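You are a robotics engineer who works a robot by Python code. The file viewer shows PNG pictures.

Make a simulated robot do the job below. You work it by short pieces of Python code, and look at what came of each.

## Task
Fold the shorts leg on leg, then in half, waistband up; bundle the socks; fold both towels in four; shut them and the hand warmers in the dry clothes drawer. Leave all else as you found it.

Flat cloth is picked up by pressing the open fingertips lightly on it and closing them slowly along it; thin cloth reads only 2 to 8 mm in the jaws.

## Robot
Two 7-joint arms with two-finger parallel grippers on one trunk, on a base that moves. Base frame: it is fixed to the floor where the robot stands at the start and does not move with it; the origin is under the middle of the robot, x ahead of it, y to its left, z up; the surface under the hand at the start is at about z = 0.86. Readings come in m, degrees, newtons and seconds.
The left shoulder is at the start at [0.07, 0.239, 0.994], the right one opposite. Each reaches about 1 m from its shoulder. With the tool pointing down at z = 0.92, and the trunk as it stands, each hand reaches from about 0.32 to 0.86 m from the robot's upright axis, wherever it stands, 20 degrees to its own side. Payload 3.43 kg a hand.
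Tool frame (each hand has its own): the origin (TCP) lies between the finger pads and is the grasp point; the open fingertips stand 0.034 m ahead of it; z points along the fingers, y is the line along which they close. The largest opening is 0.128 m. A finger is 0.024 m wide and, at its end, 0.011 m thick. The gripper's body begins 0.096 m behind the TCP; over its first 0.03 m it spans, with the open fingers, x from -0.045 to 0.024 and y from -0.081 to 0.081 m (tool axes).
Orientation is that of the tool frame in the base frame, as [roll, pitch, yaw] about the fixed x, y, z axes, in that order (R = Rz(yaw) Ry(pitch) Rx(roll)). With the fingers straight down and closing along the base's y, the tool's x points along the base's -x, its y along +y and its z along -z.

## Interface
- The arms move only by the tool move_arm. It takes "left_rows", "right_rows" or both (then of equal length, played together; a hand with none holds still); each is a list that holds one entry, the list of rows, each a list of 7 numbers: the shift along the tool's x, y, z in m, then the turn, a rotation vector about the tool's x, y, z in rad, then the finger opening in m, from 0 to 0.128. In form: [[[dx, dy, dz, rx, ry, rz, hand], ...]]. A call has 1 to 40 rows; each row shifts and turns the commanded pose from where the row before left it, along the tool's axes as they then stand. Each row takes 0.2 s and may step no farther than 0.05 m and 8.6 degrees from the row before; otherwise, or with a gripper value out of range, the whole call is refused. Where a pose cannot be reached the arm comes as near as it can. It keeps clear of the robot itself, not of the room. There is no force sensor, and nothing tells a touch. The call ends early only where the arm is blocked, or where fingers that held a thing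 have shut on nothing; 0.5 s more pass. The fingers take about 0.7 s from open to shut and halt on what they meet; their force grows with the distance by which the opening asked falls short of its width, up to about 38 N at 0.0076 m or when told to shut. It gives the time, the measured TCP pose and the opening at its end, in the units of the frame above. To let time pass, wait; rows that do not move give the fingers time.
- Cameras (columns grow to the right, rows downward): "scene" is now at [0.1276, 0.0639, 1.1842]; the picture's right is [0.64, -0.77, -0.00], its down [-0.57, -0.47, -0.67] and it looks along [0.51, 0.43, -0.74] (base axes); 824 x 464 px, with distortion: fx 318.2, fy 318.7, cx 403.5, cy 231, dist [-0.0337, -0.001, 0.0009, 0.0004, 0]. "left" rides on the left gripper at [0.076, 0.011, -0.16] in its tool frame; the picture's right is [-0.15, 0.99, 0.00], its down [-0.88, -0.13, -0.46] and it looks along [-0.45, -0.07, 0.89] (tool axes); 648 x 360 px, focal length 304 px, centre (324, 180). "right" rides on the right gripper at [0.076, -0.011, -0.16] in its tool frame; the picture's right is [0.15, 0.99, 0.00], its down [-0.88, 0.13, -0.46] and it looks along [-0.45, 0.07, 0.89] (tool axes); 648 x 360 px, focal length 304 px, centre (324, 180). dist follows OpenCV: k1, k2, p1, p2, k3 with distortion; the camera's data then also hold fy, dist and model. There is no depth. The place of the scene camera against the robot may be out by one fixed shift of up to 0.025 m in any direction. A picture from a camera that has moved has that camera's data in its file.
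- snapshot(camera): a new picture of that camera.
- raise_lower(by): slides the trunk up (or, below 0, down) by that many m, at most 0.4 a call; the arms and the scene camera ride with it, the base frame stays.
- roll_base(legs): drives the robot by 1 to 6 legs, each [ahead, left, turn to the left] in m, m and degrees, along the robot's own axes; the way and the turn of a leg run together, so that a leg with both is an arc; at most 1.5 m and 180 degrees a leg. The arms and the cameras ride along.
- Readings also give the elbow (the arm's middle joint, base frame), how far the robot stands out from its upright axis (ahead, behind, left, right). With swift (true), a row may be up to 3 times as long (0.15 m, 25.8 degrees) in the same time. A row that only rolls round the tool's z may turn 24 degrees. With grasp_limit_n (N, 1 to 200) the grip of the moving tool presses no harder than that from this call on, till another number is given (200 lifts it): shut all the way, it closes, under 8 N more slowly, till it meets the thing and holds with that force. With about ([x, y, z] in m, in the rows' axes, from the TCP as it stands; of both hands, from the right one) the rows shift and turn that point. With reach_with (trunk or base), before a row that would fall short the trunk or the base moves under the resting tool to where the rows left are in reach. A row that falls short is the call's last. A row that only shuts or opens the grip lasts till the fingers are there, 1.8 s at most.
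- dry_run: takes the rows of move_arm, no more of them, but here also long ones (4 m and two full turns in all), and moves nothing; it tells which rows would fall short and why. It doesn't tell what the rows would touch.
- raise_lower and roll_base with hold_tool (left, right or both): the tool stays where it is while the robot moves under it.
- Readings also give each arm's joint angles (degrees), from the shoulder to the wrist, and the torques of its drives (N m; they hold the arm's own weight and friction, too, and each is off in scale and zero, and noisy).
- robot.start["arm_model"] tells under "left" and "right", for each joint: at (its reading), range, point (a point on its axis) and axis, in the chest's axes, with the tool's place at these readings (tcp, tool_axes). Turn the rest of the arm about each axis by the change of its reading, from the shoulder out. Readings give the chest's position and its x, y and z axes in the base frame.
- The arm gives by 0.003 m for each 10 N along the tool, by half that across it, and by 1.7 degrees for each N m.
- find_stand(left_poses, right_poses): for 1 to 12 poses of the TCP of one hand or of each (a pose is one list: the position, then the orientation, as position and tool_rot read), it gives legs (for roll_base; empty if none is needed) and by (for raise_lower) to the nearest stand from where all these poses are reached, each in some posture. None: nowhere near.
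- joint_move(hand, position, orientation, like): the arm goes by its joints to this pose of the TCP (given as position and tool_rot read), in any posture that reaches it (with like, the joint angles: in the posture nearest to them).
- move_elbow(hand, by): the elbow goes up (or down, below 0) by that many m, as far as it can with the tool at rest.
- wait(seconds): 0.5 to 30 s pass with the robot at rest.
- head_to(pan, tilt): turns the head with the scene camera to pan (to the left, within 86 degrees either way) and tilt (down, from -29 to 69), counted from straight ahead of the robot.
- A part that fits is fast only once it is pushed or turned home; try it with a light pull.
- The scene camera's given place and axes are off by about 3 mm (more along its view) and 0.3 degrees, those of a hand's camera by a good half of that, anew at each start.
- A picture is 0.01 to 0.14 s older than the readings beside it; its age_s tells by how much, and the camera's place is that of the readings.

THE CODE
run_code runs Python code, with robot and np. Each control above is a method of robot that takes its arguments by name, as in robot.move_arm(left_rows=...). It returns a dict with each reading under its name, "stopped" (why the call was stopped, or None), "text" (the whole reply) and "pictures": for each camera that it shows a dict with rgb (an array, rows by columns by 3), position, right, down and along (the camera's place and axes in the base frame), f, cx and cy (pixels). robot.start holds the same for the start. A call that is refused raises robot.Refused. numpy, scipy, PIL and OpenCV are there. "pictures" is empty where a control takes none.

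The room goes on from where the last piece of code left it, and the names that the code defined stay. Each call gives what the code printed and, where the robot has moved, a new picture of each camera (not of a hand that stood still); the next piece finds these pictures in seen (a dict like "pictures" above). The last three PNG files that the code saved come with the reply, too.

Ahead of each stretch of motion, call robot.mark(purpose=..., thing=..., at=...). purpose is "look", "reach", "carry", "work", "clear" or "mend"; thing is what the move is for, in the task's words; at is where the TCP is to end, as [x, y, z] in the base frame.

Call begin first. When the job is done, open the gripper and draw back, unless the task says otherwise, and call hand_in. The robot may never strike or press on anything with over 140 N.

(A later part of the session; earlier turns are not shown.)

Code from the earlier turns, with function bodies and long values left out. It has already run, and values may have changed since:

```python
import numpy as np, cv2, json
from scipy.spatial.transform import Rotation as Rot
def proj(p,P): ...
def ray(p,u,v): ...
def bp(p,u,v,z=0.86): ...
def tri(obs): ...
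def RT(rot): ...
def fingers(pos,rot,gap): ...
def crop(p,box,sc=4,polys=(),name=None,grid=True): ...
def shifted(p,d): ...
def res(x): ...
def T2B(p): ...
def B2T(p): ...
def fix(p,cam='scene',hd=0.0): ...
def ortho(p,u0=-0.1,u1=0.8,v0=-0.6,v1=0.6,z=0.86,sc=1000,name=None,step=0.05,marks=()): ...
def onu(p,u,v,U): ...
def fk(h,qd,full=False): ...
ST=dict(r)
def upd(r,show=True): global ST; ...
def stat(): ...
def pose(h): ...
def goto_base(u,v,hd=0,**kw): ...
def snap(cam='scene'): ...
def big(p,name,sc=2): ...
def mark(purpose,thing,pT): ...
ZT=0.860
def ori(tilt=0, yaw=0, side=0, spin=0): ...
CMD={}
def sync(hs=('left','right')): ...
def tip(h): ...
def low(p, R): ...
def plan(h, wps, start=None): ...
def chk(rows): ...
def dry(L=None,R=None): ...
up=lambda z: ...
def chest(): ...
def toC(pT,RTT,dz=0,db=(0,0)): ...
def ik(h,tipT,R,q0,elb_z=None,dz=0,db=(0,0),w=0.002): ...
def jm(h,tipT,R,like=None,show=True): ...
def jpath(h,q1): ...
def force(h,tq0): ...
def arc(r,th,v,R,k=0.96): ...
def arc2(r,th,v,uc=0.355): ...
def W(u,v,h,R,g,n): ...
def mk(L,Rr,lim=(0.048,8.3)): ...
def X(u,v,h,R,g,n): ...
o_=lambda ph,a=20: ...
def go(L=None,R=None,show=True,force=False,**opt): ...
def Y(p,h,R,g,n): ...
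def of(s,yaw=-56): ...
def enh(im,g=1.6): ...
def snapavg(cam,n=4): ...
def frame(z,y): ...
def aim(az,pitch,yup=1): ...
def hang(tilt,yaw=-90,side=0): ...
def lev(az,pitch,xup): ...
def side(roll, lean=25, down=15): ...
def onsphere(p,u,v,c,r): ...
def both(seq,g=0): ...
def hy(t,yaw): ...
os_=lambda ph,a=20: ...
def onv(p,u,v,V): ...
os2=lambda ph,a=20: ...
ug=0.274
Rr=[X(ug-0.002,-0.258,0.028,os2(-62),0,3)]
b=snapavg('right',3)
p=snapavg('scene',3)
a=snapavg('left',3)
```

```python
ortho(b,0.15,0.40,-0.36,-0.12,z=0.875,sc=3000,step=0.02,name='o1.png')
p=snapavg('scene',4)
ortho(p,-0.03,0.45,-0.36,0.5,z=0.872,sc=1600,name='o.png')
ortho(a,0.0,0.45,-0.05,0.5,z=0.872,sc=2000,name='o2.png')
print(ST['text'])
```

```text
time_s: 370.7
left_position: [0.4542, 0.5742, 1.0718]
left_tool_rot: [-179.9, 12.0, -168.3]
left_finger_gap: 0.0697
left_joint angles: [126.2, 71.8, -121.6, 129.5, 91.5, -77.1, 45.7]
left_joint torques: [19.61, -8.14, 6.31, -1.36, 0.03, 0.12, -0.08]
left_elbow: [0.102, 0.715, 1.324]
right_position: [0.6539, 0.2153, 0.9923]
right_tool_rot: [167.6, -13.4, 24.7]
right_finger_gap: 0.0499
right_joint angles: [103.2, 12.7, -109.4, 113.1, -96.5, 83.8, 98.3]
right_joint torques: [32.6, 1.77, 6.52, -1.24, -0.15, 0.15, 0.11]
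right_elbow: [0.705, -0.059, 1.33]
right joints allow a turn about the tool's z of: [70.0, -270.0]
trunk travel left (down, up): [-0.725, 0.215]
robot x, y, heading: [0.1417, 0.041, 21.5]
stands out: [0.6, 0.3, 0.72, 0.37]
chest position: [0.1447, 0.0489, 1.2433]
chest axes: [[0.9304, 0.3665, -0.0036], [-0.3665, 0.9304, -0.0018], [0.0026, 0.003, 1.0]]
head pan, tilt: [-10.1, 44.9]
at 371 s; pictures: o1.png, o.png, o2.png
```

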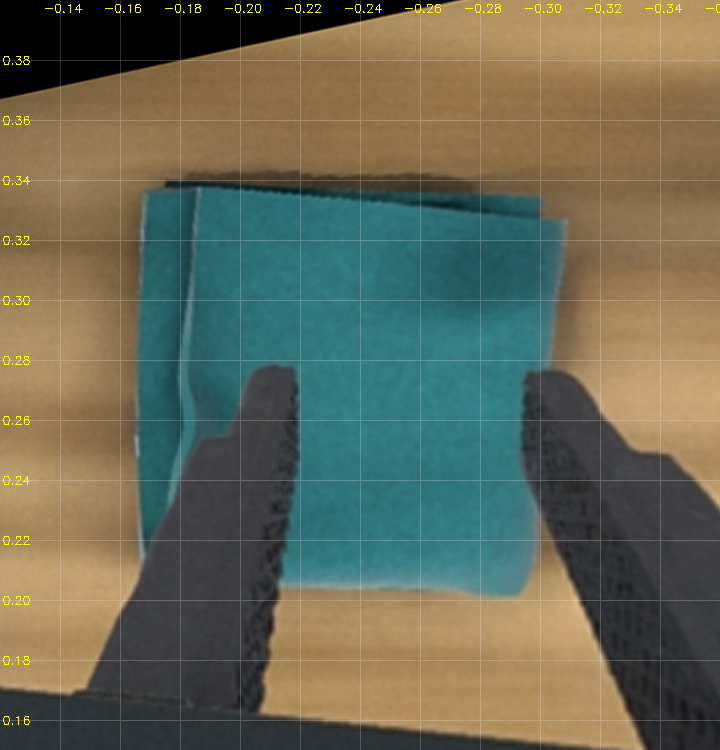

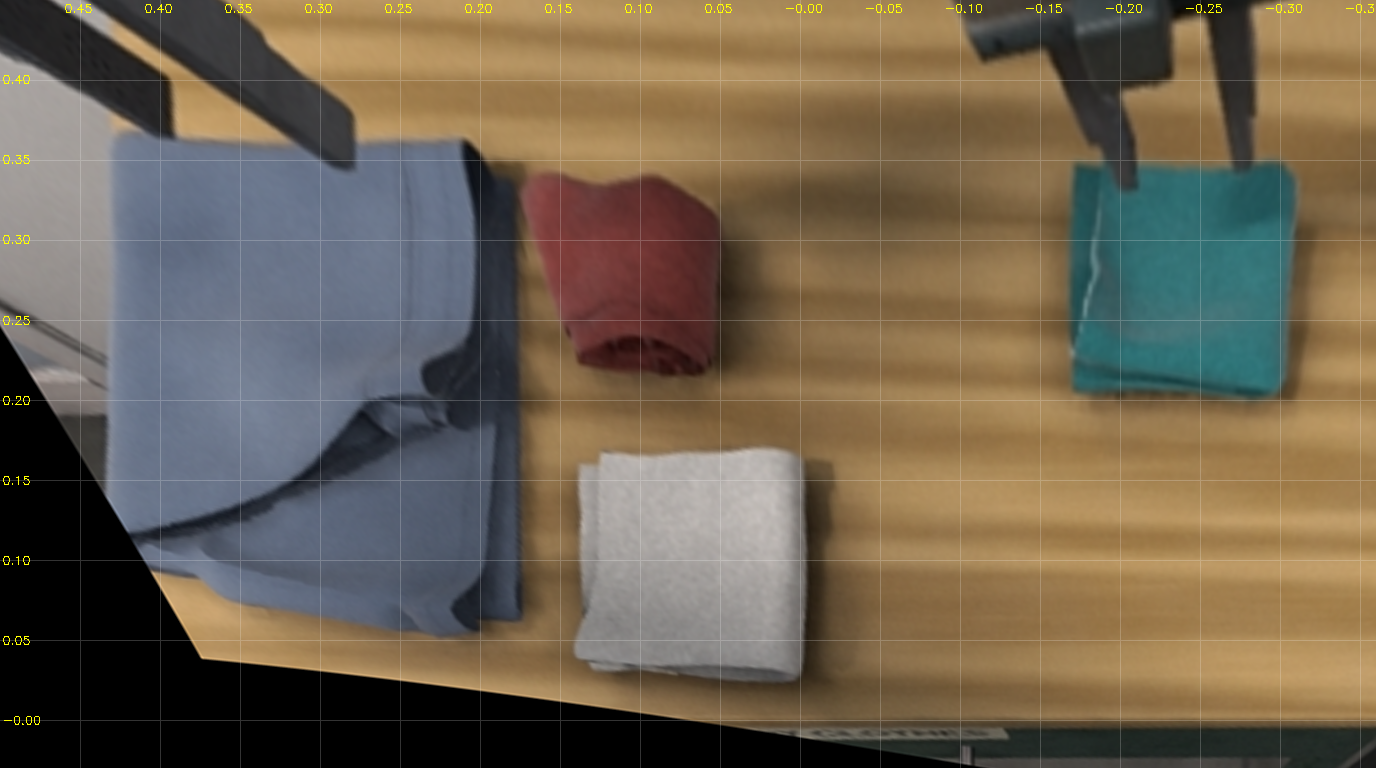

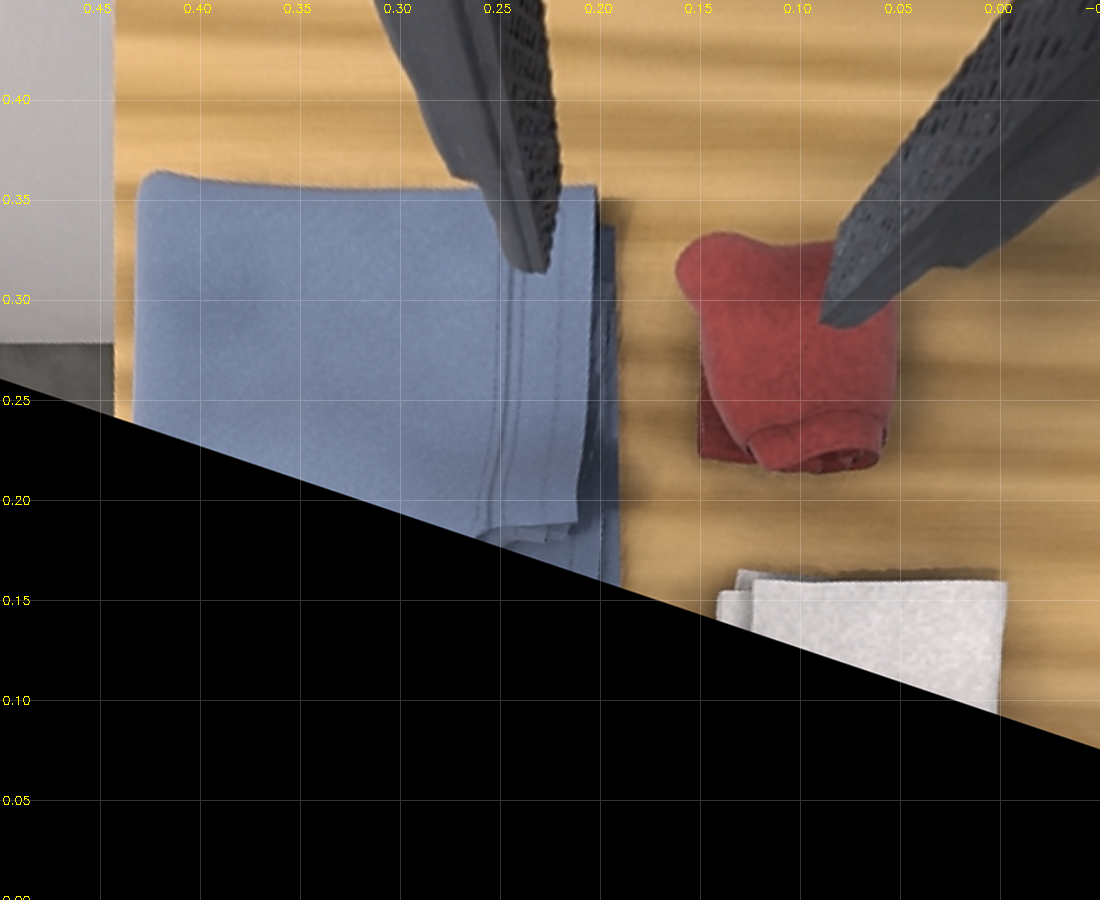

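```python
mark('carry','teal towel',[0.025,-0.245,ZT+0.044])
Ra=os2(0,0);Rb=os2(0,-15)
Rr=[X(0.262,-0.240,0.035,Ra,0.065,2),X(0.262,-0.240,0.010,Ra,0.065,2),X(0.262,-0.240,0.010,Ra,0.065,1),X(0.15,-0.243,0.0105,os2(0,-6),0.065,6),X(0.024,-0.245,0.0115,Rb,0.065,7),X(0.024,-0.245,0.0115,Rb,0.065,1),X(0.024,-0.245,0.045,Rb,0.065,2),X(0.08,-0.26,0.13,ori(-10,20,0,180),0.065,4)]
go(None,Rr)
b=snapavg('right',3);ortho(b,-0.08,0.17,-0.36,-0.12,z=0.875,sc=3000,step=0.02,name='o1.png')
```

```text
t 377.1 base [-0.274 -0.196] hd -0.3 chest z 1.2435 head [-10.1, 44.9]
  left tcp [0.2146 0.1825 1.072 ] tip [0.2216 0.1812 1.0387] z [ 0.2  -0.04 -0.98] y [ 0.18  0.98 -0.  ] gap 0.0697 elb [-0.06  0.44  1.33] q [127, 72, -122, 129, 92, -77, 46]
  right tcp [ 0.0865 -0.2587  1.0231] tip [ 0.0809 -0.2609  0.9896] z [-0.16 -0.06 -0.98] y [ 0.35 -0.94  0.  ] gap 0.0649 elb [ 0.2  -0.57  1.31] q [100, 23, -98, 133, -76, 81, 87]
  err right [ 1.  -0.7 -0.4] 0.3 tq [27.7, -0.5, 6.0, -1.5, 0.2, -0.0, 0.2]
at 377 s; pictures: scene, right, o1.png
```

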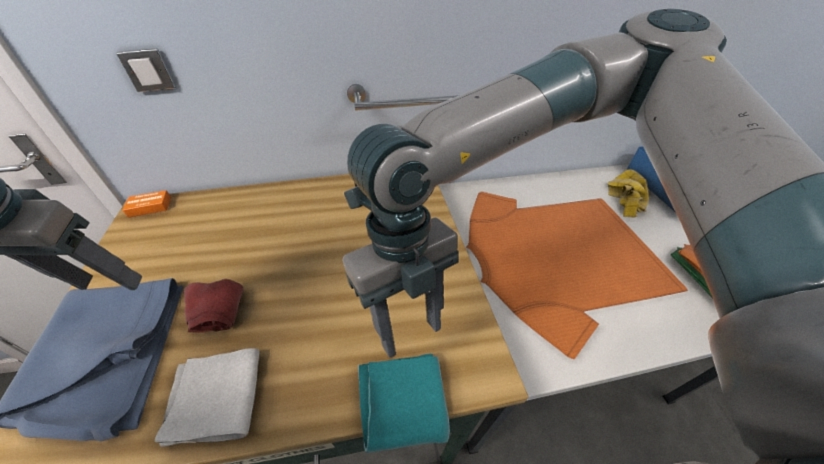

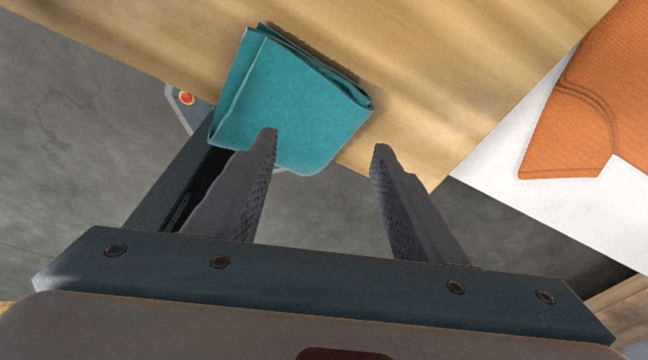

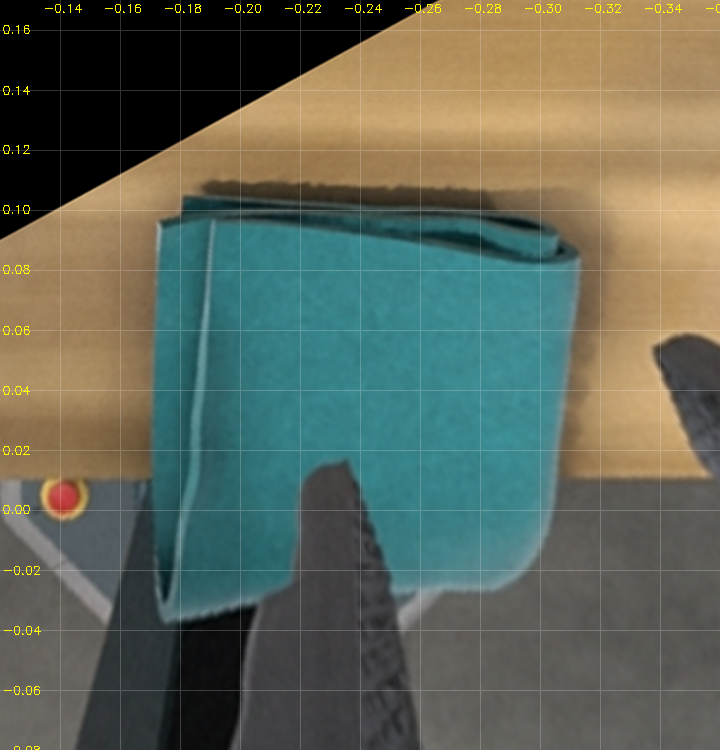

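```python
p0=snapavg('scene',4);crop(p0,(110,180,180,230),12,name='c1.png')
mark('reach','hand warmers',[0.20,0.39,1.07])
goto_base(-0.285,0.01);sync()
p1=snapavg('scene',4);big(p1,'s.png')
for P in([0.61,0.315,0.86],[0.67,0.412,0.89]): print(proj(p1,T2B(P)))
```

```text
t 379.6 base [-0.283  0.007] hd -0.3 chest z 1.2435 head [-10.1, 44.9]
  left tcp [0.2025 0.3843 1.0723] tip [0.2094 0.383  1.039 ] z [ 0.2  -0.04 -0.98] y [ 0.17  0.98 -0.  ] gap 0.0697 elb [-0.07  0.65  1.33] q [127, 72, -122, 129, 92, -77, 46]
  right tcp [ 0.0756 -0.0572  1.023 ] tip [ 0.0701 -0.0593  0.9895] z [-0.16 -0.06 -0.98] y [ 0.35 -0.94  0.  ] gap 0.0649 elb [ 0.19 -0.37  1.31] q [100, 23, -98, 133, -76, 81, 87]
[240.75332251 201.50083869]
[205.74839026 183.98619503]
at 380 s; pictures: scene, right, left, c1.png, s.png
```

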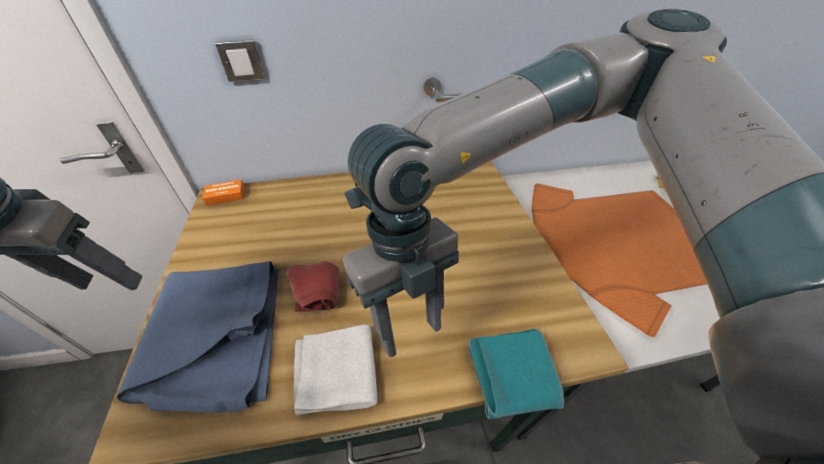

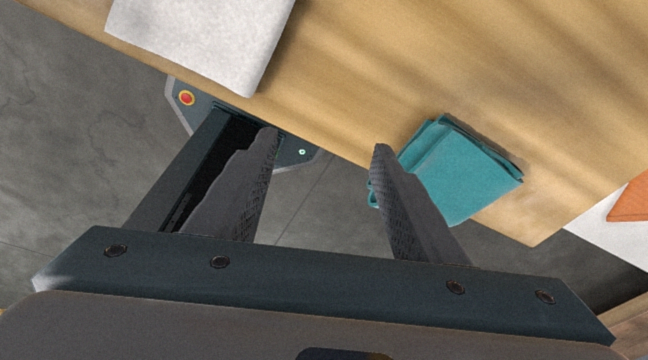

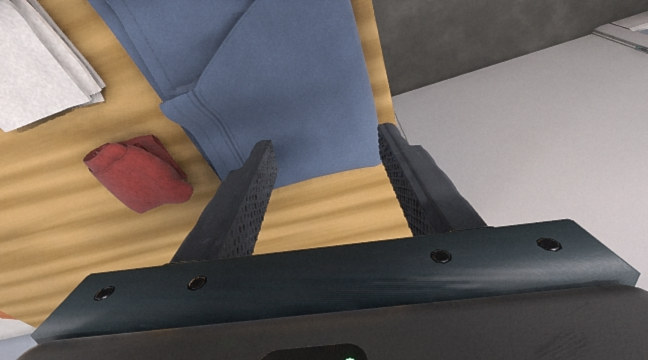

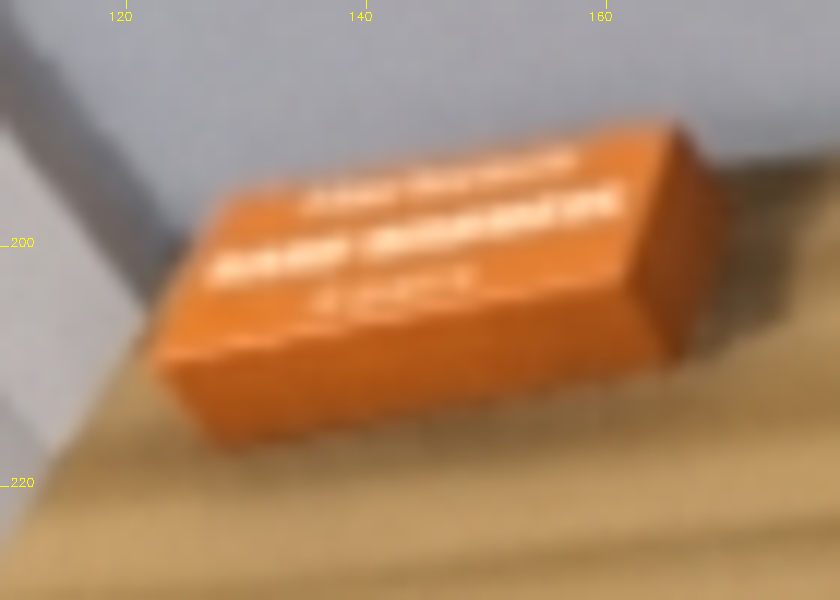

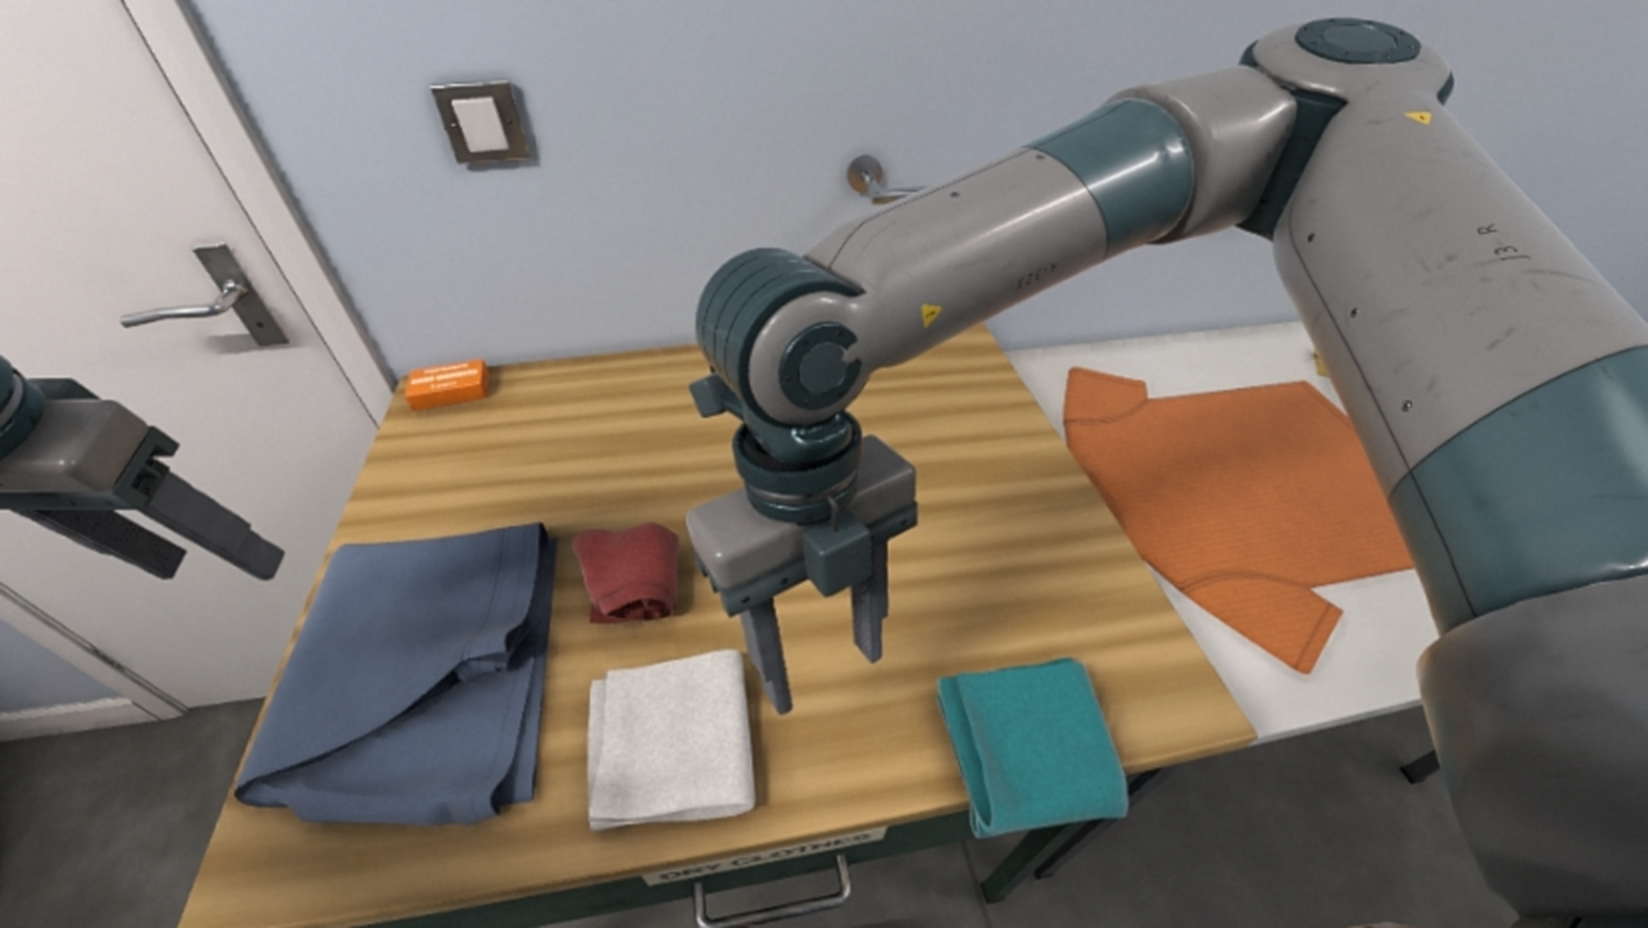

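```python
crop(p1,(190,170,260,220),12,name='c1.png')
crop(p1,(310,400,460,464),7,name='c2.png')
f0=lambda x,y:(110+x/12-0.5,180+y/12-0.5)
for nm,xy in dict(bl=(225,448),br=(682,358),back=(732,215)).items(): print(nm,B2T(bp(p0,*f0(*xy),0.86)).round(3))
for z in (0.885,0.89,0.895):
    print(z,[B2T(bp(p0,*f0(*xy),z)).round(3)[:2].tolist() for xy in[(150,362),(622,282),(675,120),(228,190)]])
```

```text
bl [0.612 0.408 0.86 ]
br [0.625 0.312 0.86 ]
back [0.679 0.318 0.86 ]
0.885 [[0.614, 0.41], [0.623, 0.312], [0.684, 0.321], [0.677, 0.419]]
0.89 [[0.607, 0.404], [0.616, 0.307], [0.677, 0.316], [0.669, 0.413]]
0.895 [[0.6, 0.399], [0.609, 0.302], [0.669, 0.311], [0.662, 0.407]]
at 380 s; pictures: c1.png, c2.png
```

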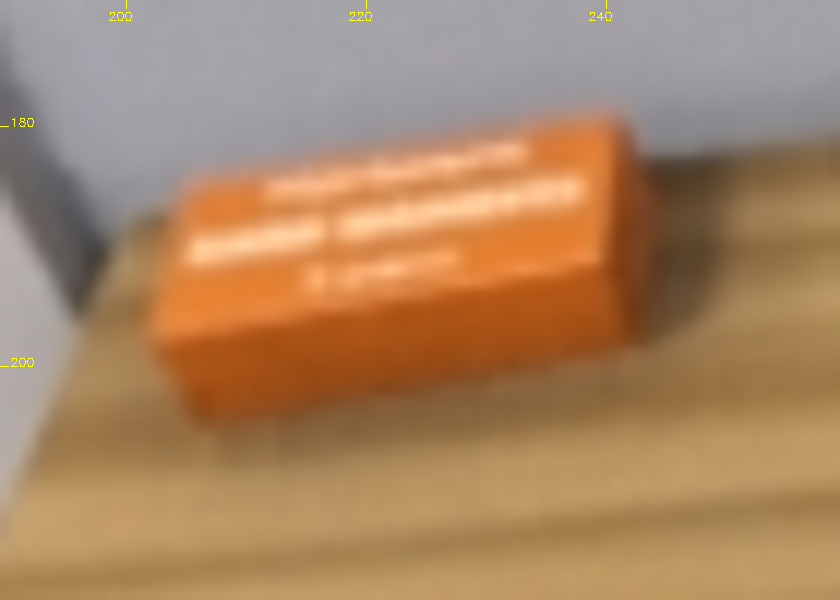

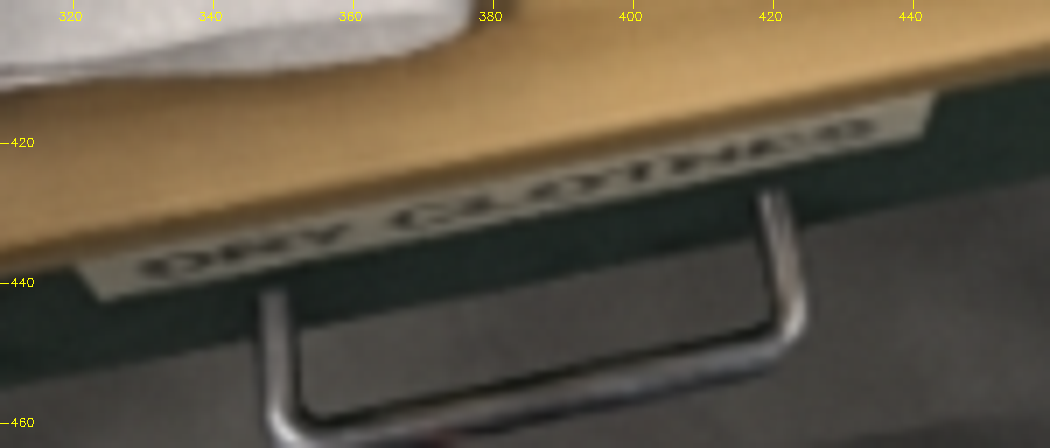

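```python
Rw=ori(40,6)
mark('reach','hand warmers',[0.633,0.363,ZT+0.038])
go([X(0.45,0.35,0.15,ori(32,2),0.128,6),X(0.595,0.358,0.075,Rw,0.128,5)],None)
a=snapavg('left',3);big(a,'h.png')
```

```text
t 383.1 base [-0.283  0.007] hd -0.3 chest z 1.2434 head [-10.1, 44.9]
  left tcp [0.5742 0.3554 0.9613] tip [0.596  0.3578 0.9353] z [ 0.64  0.07 -0.76] y [-0.11  0.99  0.  ] gap 0.1279 elb [0.14 0.49 1.27] q [97, 38, -119, 76, 62, -42, 65]
  right tcp [ 0.0756 -0.0566  1.023 ] tip [ 0.0701 -0.0588  0.9895] z [-0.16 -0.06 -0.98] y [ 0.35 -0.94  0.  ] gap 0.0649 elb [ 0.19 -0.37  1.31] q [100, 23, -98, 133, -76, 81, 87]
  err left [ 1.  -0.4  0.3] 0.3 tq [39.7, -1.5, 6.3, -1.5, -0.3, 0.3, -0.1]
at 383 s; pictures: scene, left, h.png
```

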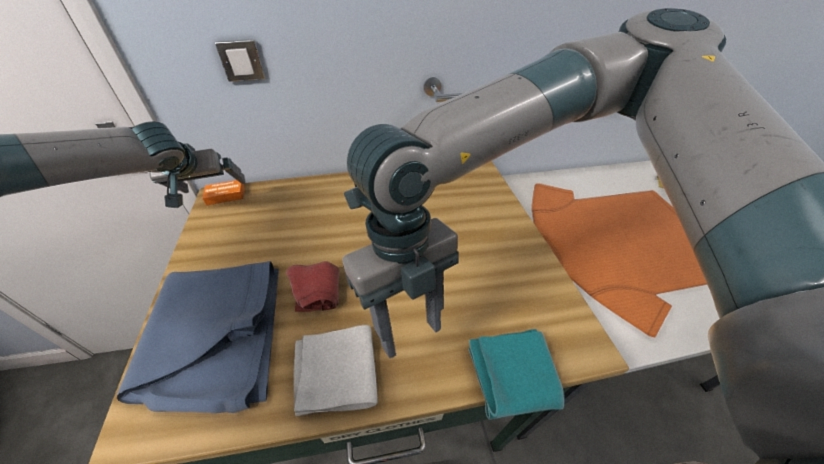

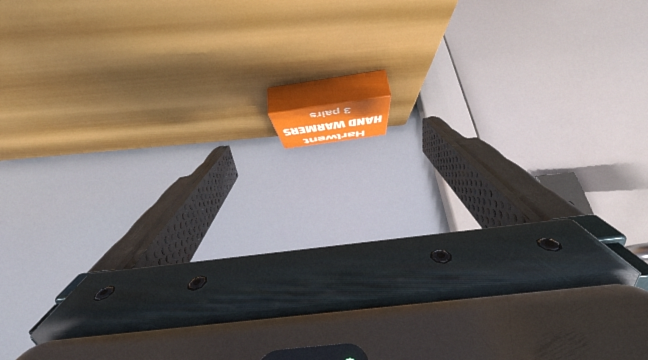

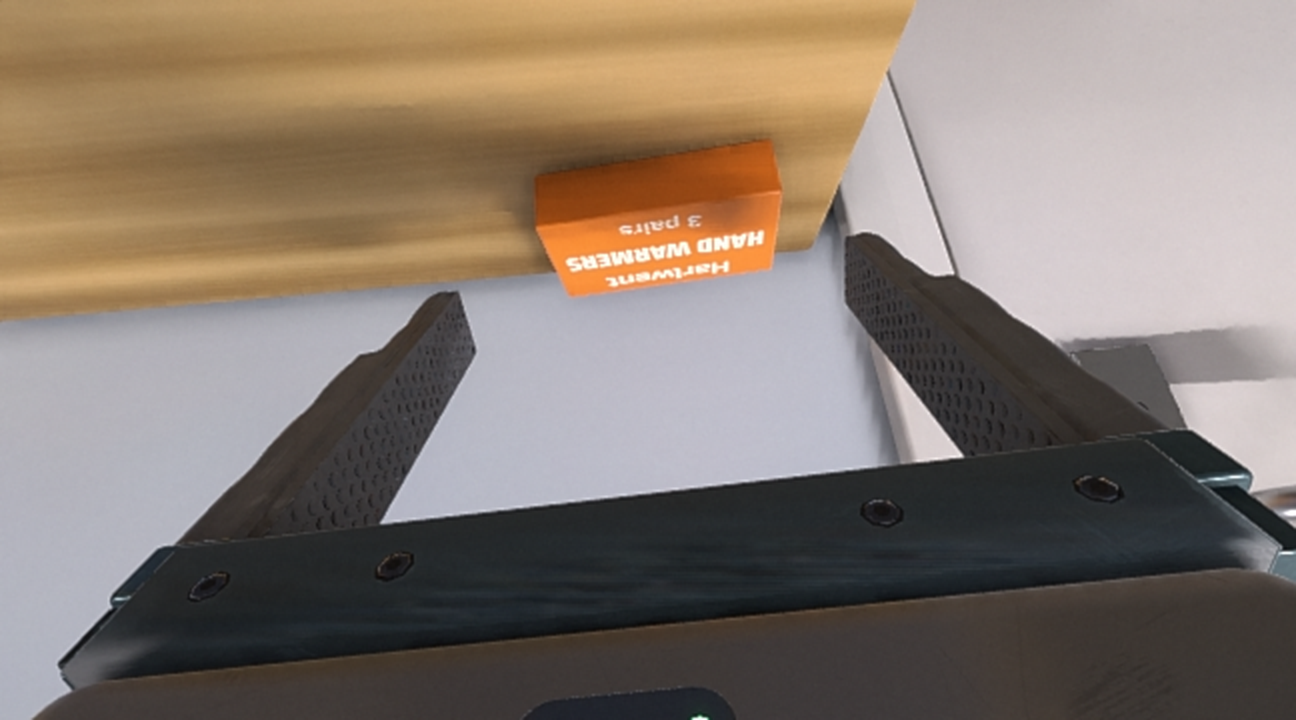

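```python
g=lambda xy:(xy[0]/2-0.25,xy[1]/2-0.25)
for xy in[(535,176),(772,140)]: print(B2T(bp(a,*g(xy),0.86)).round(4))
for z in (0.885,0.887,0.889):
    print(z,[B2T(bp(a,*g(xy),z)).round(3)[:2].tolist() for xy in[(536,225),(781,191),(773,269),(569,296)]])
```

```text
[0.6175 0.3168 0.86  ]
[0.6076 0.4155 0.86  ]
0.885 [[0.617, 0.317], [0.609, 0.415], [0.668, 0.423], [0.677, 0.322]]
0.887 [[0.614, 0.317], [0.606, 0.414], [0.665, 0.422], [0.673, 0.323]]
0.889 [[0.612, 0.318], [0.603, 0.413], [0.661, 0.421], [0.67, 0.323]]
at 383 s; pictures: none, as the robot has not moved
```

```python
Rw=ori(40,5.3)
go([X(0.630,0.368,0.036,Rw,0.128,2),X(0.650,0.370,0.0125,Rw,0.122,2)],None,show=False)
go([X(0.650,0.370,0.0125,Rw,0.0,1)],None,grasp_limit_n=8)
a=snapavg('left',2);big(a,'h.png')
```

```text
err left [ 1.3 -0.9  0.6] 0.3 tq [42.6, -0.0, 4.7, -2.0, -0.2, 0.6, -0.1]
t 386.9 base [-0.283  0.007] hd -0.3 chest z 1.2443 head [-10.1, 44.9]
  left tcp [0.6292 0.3671 0.8996] tip [0.6509 0.369  0.8735] z [ 0.64  0.06 -0.77] y [-0.09  1.   -0.  ] gap 0.0994 elb [0.17 0.44 1.22] q [88, 30, -118, 54, 74, -33, 49]
  right tcp [ 0.0757 -0.0567  1.023 ] tip [ 0.0702 -0.0588  0.9895] z [-0.16 -0.06 -0.98] y [ 0.35 -0.94  0.  ] gap 0.0649 elb [ 0.19 -0.37  1.31] q [100, 23, -99, 133, -76, 81, 87]
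  err left [ 1.  -0.9  1.1] 0.2 tq [42.2, 0.7, 4.7, -2.0, -0.2, 0.8, -0.0]
at 387 s; pictures: scene, left, h.png
```

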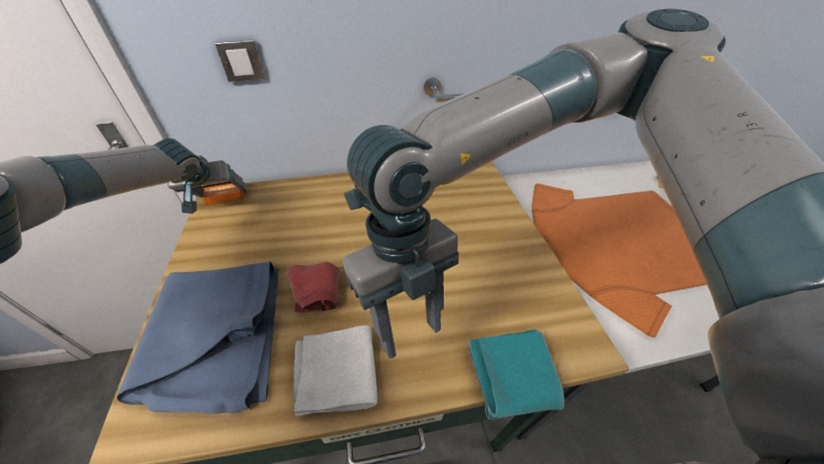

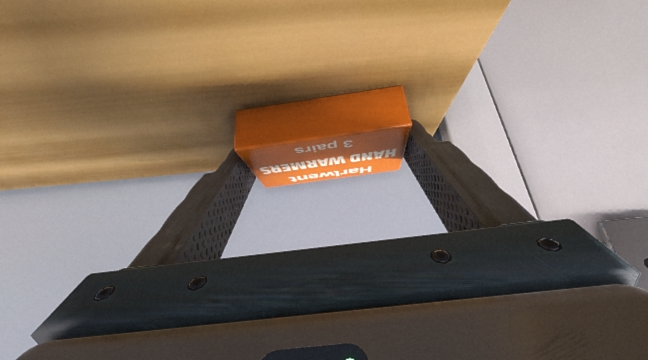

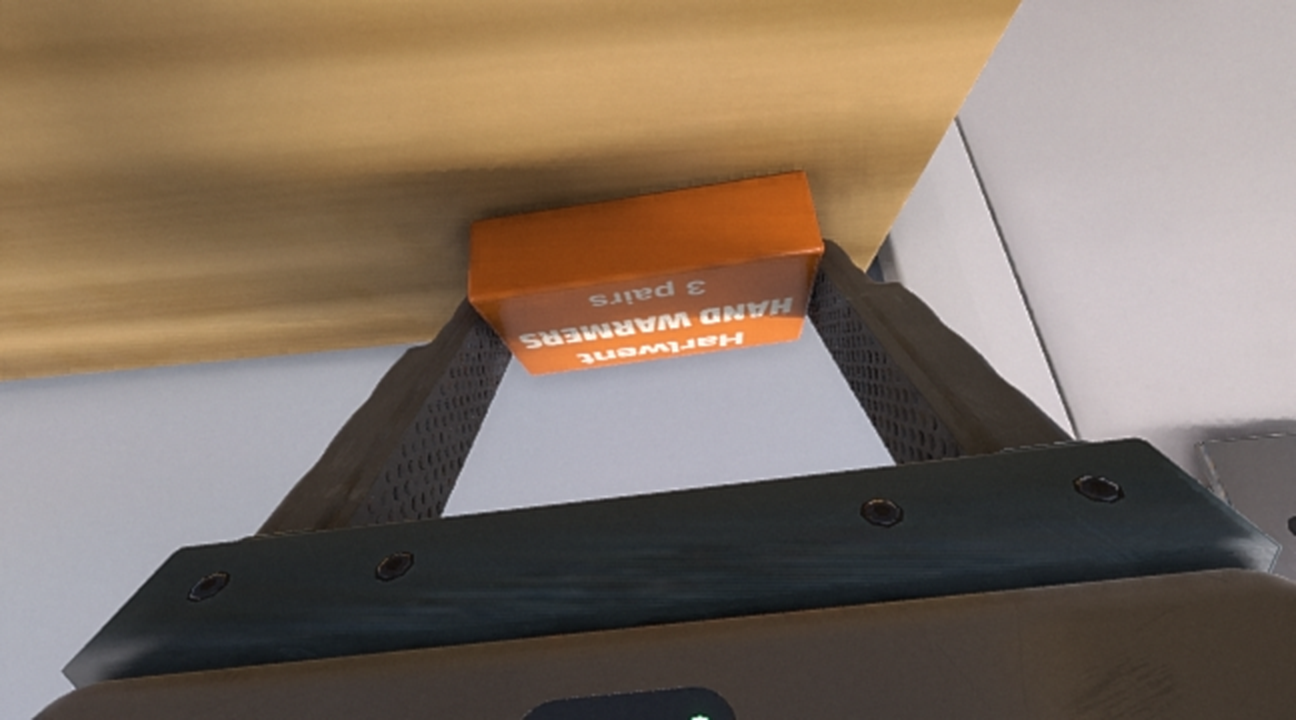

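```python
b=snapavg('right',3)
crop(b,(100,60,340,240),5,name='c.png')
print(B2T(b['position']), b.keys())
for xy in[(215,104),(125,225),(228,108),(160,232),(275,138),(280,132)]:
    print(xy,[B2T(bp(b,*xy,z)).round(3).tolist() for z in (0.3,0.5,0.7,0.9)])
```

```text
[ 0.16690322 -0.01032055  1.1666    ] dict_keys(['position', 'right', 'down', 'along', 'f', 'cx', 'cy', 'age_s', 'rgb'])
(215, 104) [[-0.326, 0.118, 0.3], [-0.212, 0.089, 0.5], [-0.098, 0.059, 0.7], [0.015, 0.029, 0.9]]
(125, 225) [[-1.023, 0.292, 0.3], [-0.748, 0.222, 0.5], [-0.474, 0.153, 0.7], [-0.199, 0.083, 0.9]]
(228, 108) [[-0.319, 0.08, 0.3], [-0.207, 0.059, 0.5], [-0.095, 0.038, 0.7], [0.017, 0.017, 0.9]]
(160, 232) [[-0.993, 0.157, 0.3], [-0.725, 0.119, 0.5], [-0.457, 0.08, 0.7], [-0.19, 0.041, 0.9]]
(275, 138) [[-0.344, -0.087, 0.3], [-0.226, -0.069, 0.5], [-0.108, -0.052, 0.7], [0.01, -0.034, 0.9]]
(280, 132) [[-0.316, -0.092, 0.3], [-0.205, -0.073, 0.5], [-0.093, -0.055, 0.7], [0.018, -0.036, 0.9]]
at 387 s; pictures: c.png
```

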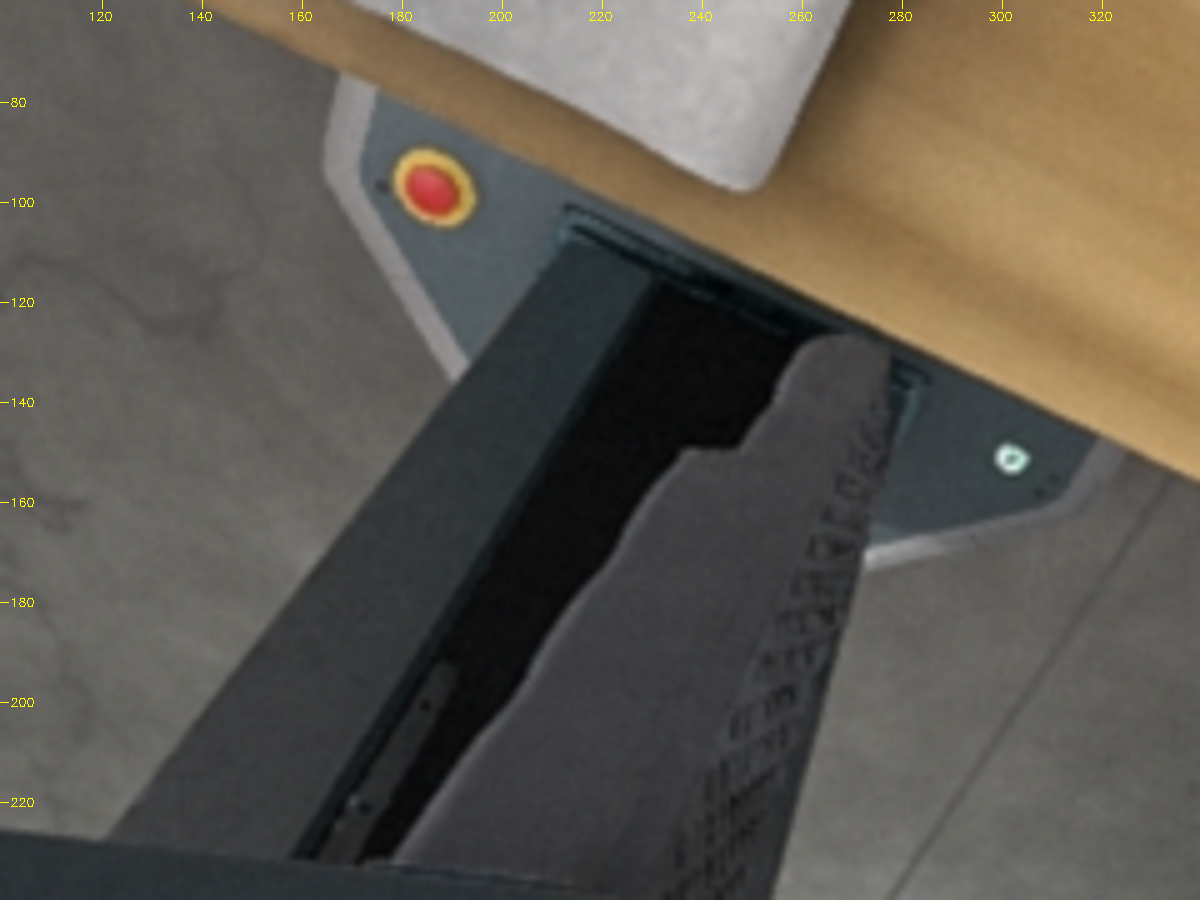

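```python
mark('carry','hand warmers',[0.16,0.36,1.0])
go([X(0.645,0.370,0.04,Rw,0.0,2),X(0.53,0.36,0.12,ori(40,0),0.0,4)],None)
goto_base(-0.63,0.01);sync()
p=snapavg('scene',3);big(p,'s.png')
```

```text
t 388.9 base [-0.283  0.007] hd -0.3 chest z 1.2438 head [-10.1, 44.9]
  left tcp [0.5083 0.3587 1.0062] tip [0.5301 0.3587 0.9801] z [ 0.64  0.   -0.77] y [-0.  1. -0.] gap 0.0994 elb [0.09 0.54 1.3 ] q [104, 48, -120, 93, 61, -44, 64]
  right tcp [ 0.0761 -0.0565  1.0228] tip [ 0.0705 -0.0587  0.9893] z [-0.16 -0.06 -0.98] y [ 0.35 -0.94  0.  ] gap 0.0649 elb [ 0.19 -0.37  1.31] q [100, 23, -98, 133, -76, 81, 87]
  err left [ 0.1 -1.3  0.2] 0.2 tq [36.3, -2.9, 7.2, -1.6, -0.3, 0.7, -0.1]
t 391.6 base [-0.627  0.013] hd -0.5 chest z 1.2438 head [-10.1, 44.9]
  left tcp [0.1604 0.3593 1.0078] tip [0.1822 0.3592 0.9817] z [ 0.64 -0.   -0.77] y [ 0.  1. -0.] gap 0.0994 elb [-0.25  0.55  1.3 ] q [104, 48, -120, 93, 61, -44, 63]
  right tcp [-0.2736 -0.0544  1.0235] tip [-0.2791 -0.0565  0.99  ] z [-0.16 -0.06 -0.98] y [ 0.35 -0.94  0.  ] gap 0.0649 elb [-0.16 -0.37  1.31] q [100, 23, -98, 133, -76, 81, 87]
at 392 s; pictures: scene, right, left, s.png
```

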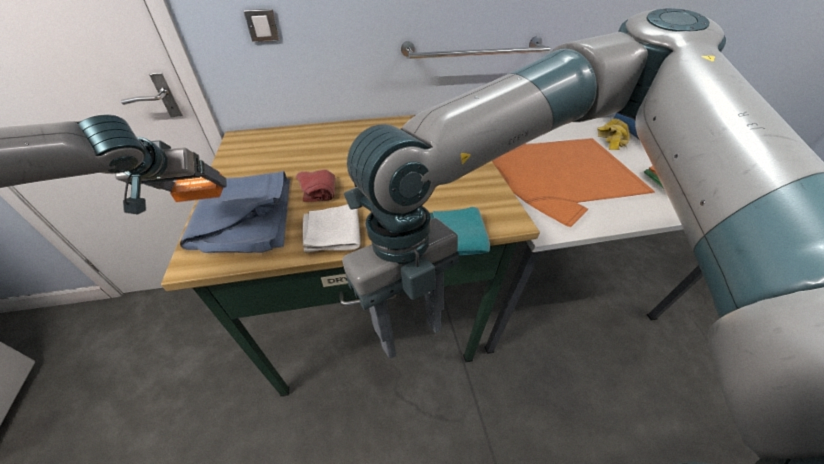

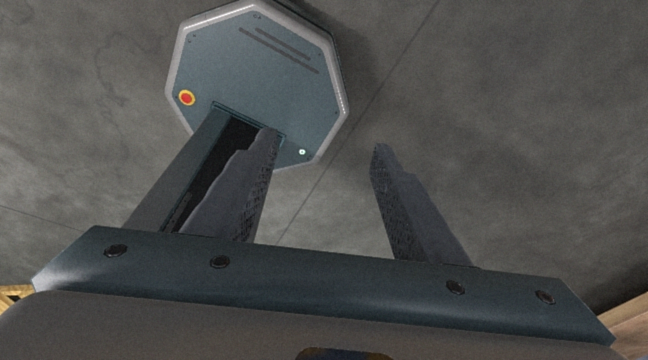

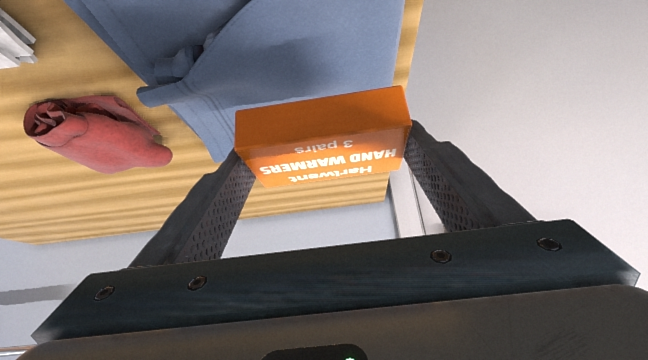

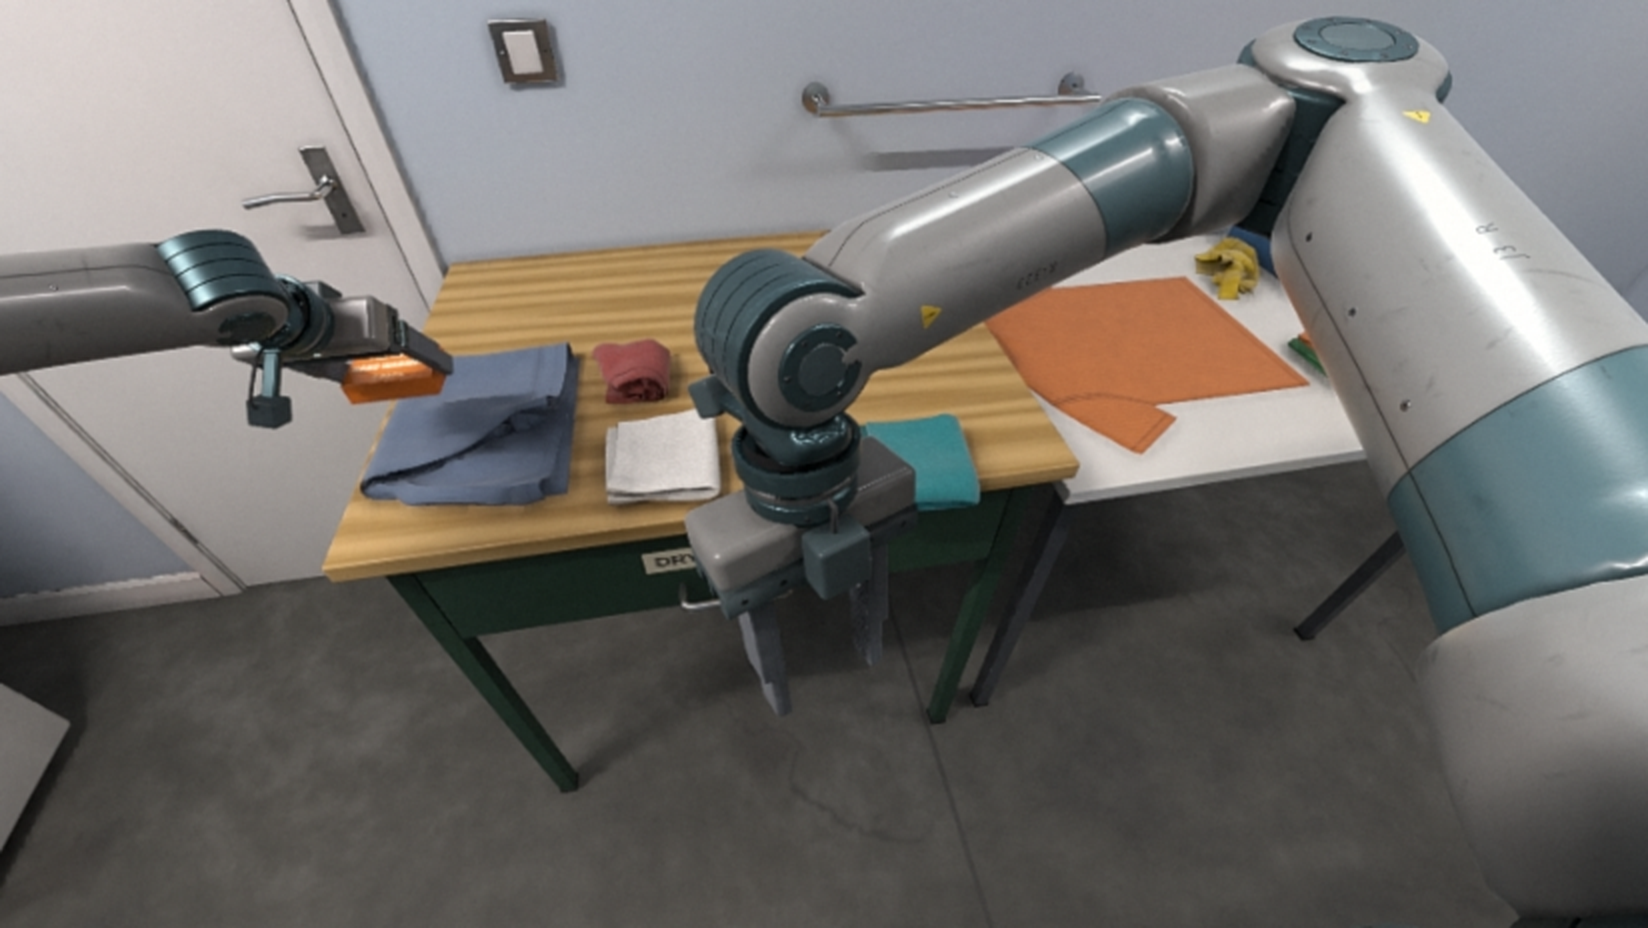

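```python
crop(p,(310,260,410,320),10,name='c.png')
for A,B in [((348.5,441),(341.3,293.5)),((350,461.5),(342.5,302.5))]:
    r_=tri([(p1,*A),(p,*B)]);print(r_, B2T(r_[0] if isinstance(r_,tuple) else r_).round(4))
def hR(pitch,a,yup=1):
    p_,a_=np.radians([pitch,a])
    return frame(np.cos(a_)*np.array([np.cos(p_),0,-np.sin(p_)])+np.sin(a_)*np.array([0,1,0]),yup*np.array([np.sin(p_),0,np.cos(p_)]))
Z=lambda u,v,z,R,g,n:(np.array([u,v,z]),R,g,n)
Rh=hR(45,15)
pre=[Z(-0.075,-0.025,0.765,Rh,0.045,10)]
dry(None,pre+[Z(-0.008,-0.005,0.70,Rh,0.045,3),Z(-0.45,-0.005,0.70,Rh,0.045,12)])
```

```text
(array([0.31548699, 0.39502049, 0.70159648]), [array([ 0.2, -0. ]), array([-0.1,  0. ])]) [0.019  0.0678 0.7016]
(array([0.28253433, 0.37919594, 0.71336095]), [array([ 0.5, -0.1]), array([-0.3,  0. ])]) [-0.0174  0.0653  0.7134]
{'right_rows': (42, np.float64(0.047), np.float64(7.7))}
Traceback (most recent call last):
  File "code111", line 10, in <module>
    dry(None,pre+[Z(-0.008,-0.005,0.70,Rh,0.045,3),Z(-0.45,-0.005,0.70,Rh,0.045,12)])
    ~~~^^^^^^^^^^^^^^^^^^^^^^^^^^^^^^^^^^^^^^^^^^^^^^^^^^^^^^^^^^^^^^^^^^^^^^^^^^^^^^
  File "code10", line 42, in dry
    r=robot.dry_run(**{k:[v] for k,v in kw.items()});print(r['text']);return r
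Refused: the rows must be a list of 1 to 40 entries
at 392 s; pictures: c.png
```

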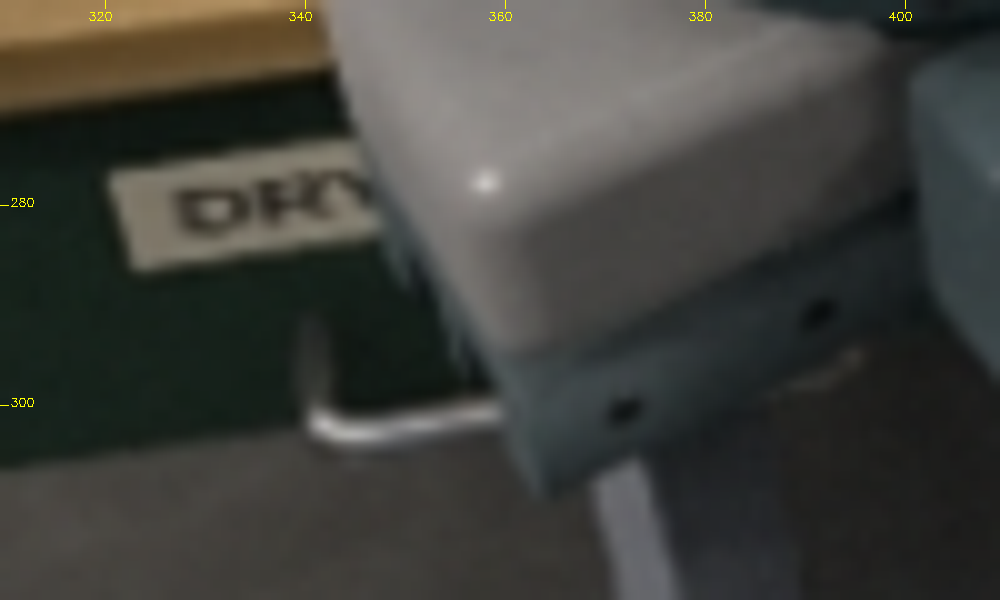

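```python
print(np.degrees(Rot.from_matrix(CMD['right'][1].T@Rh).as_rotvec()))
def dryl(L=None,R=None):
    kw={}
    for h,w in(('left',L),('right',R)):
        if w: kw[h+'_rows']=[plan(h,[(a,b,c,min(n,2)) for a,b,c,n in w])[0]]
    print(robot.dry_run(**kw)['text'])
dryl(None,pre+[Z(-0.008,-0.005,0.70,Rh,0.045,3),Z(-0.45,-0.005,0.70,Rh,0.045,12)])
```

```text
[-37.02493917  48.46831282 -69.25469807]
right hand would fall short: row 2, 3, 4, 5, 6 (row 2: joint 5 at its end (1 is at the shoulder); short by 0.03 m and 12.0 degrees; the last pose is in reach with the trunk moved by -0.05 m; with reach_with the robot looks for a place from which the rows are in reach)
at 392 s; pictures: scene
```

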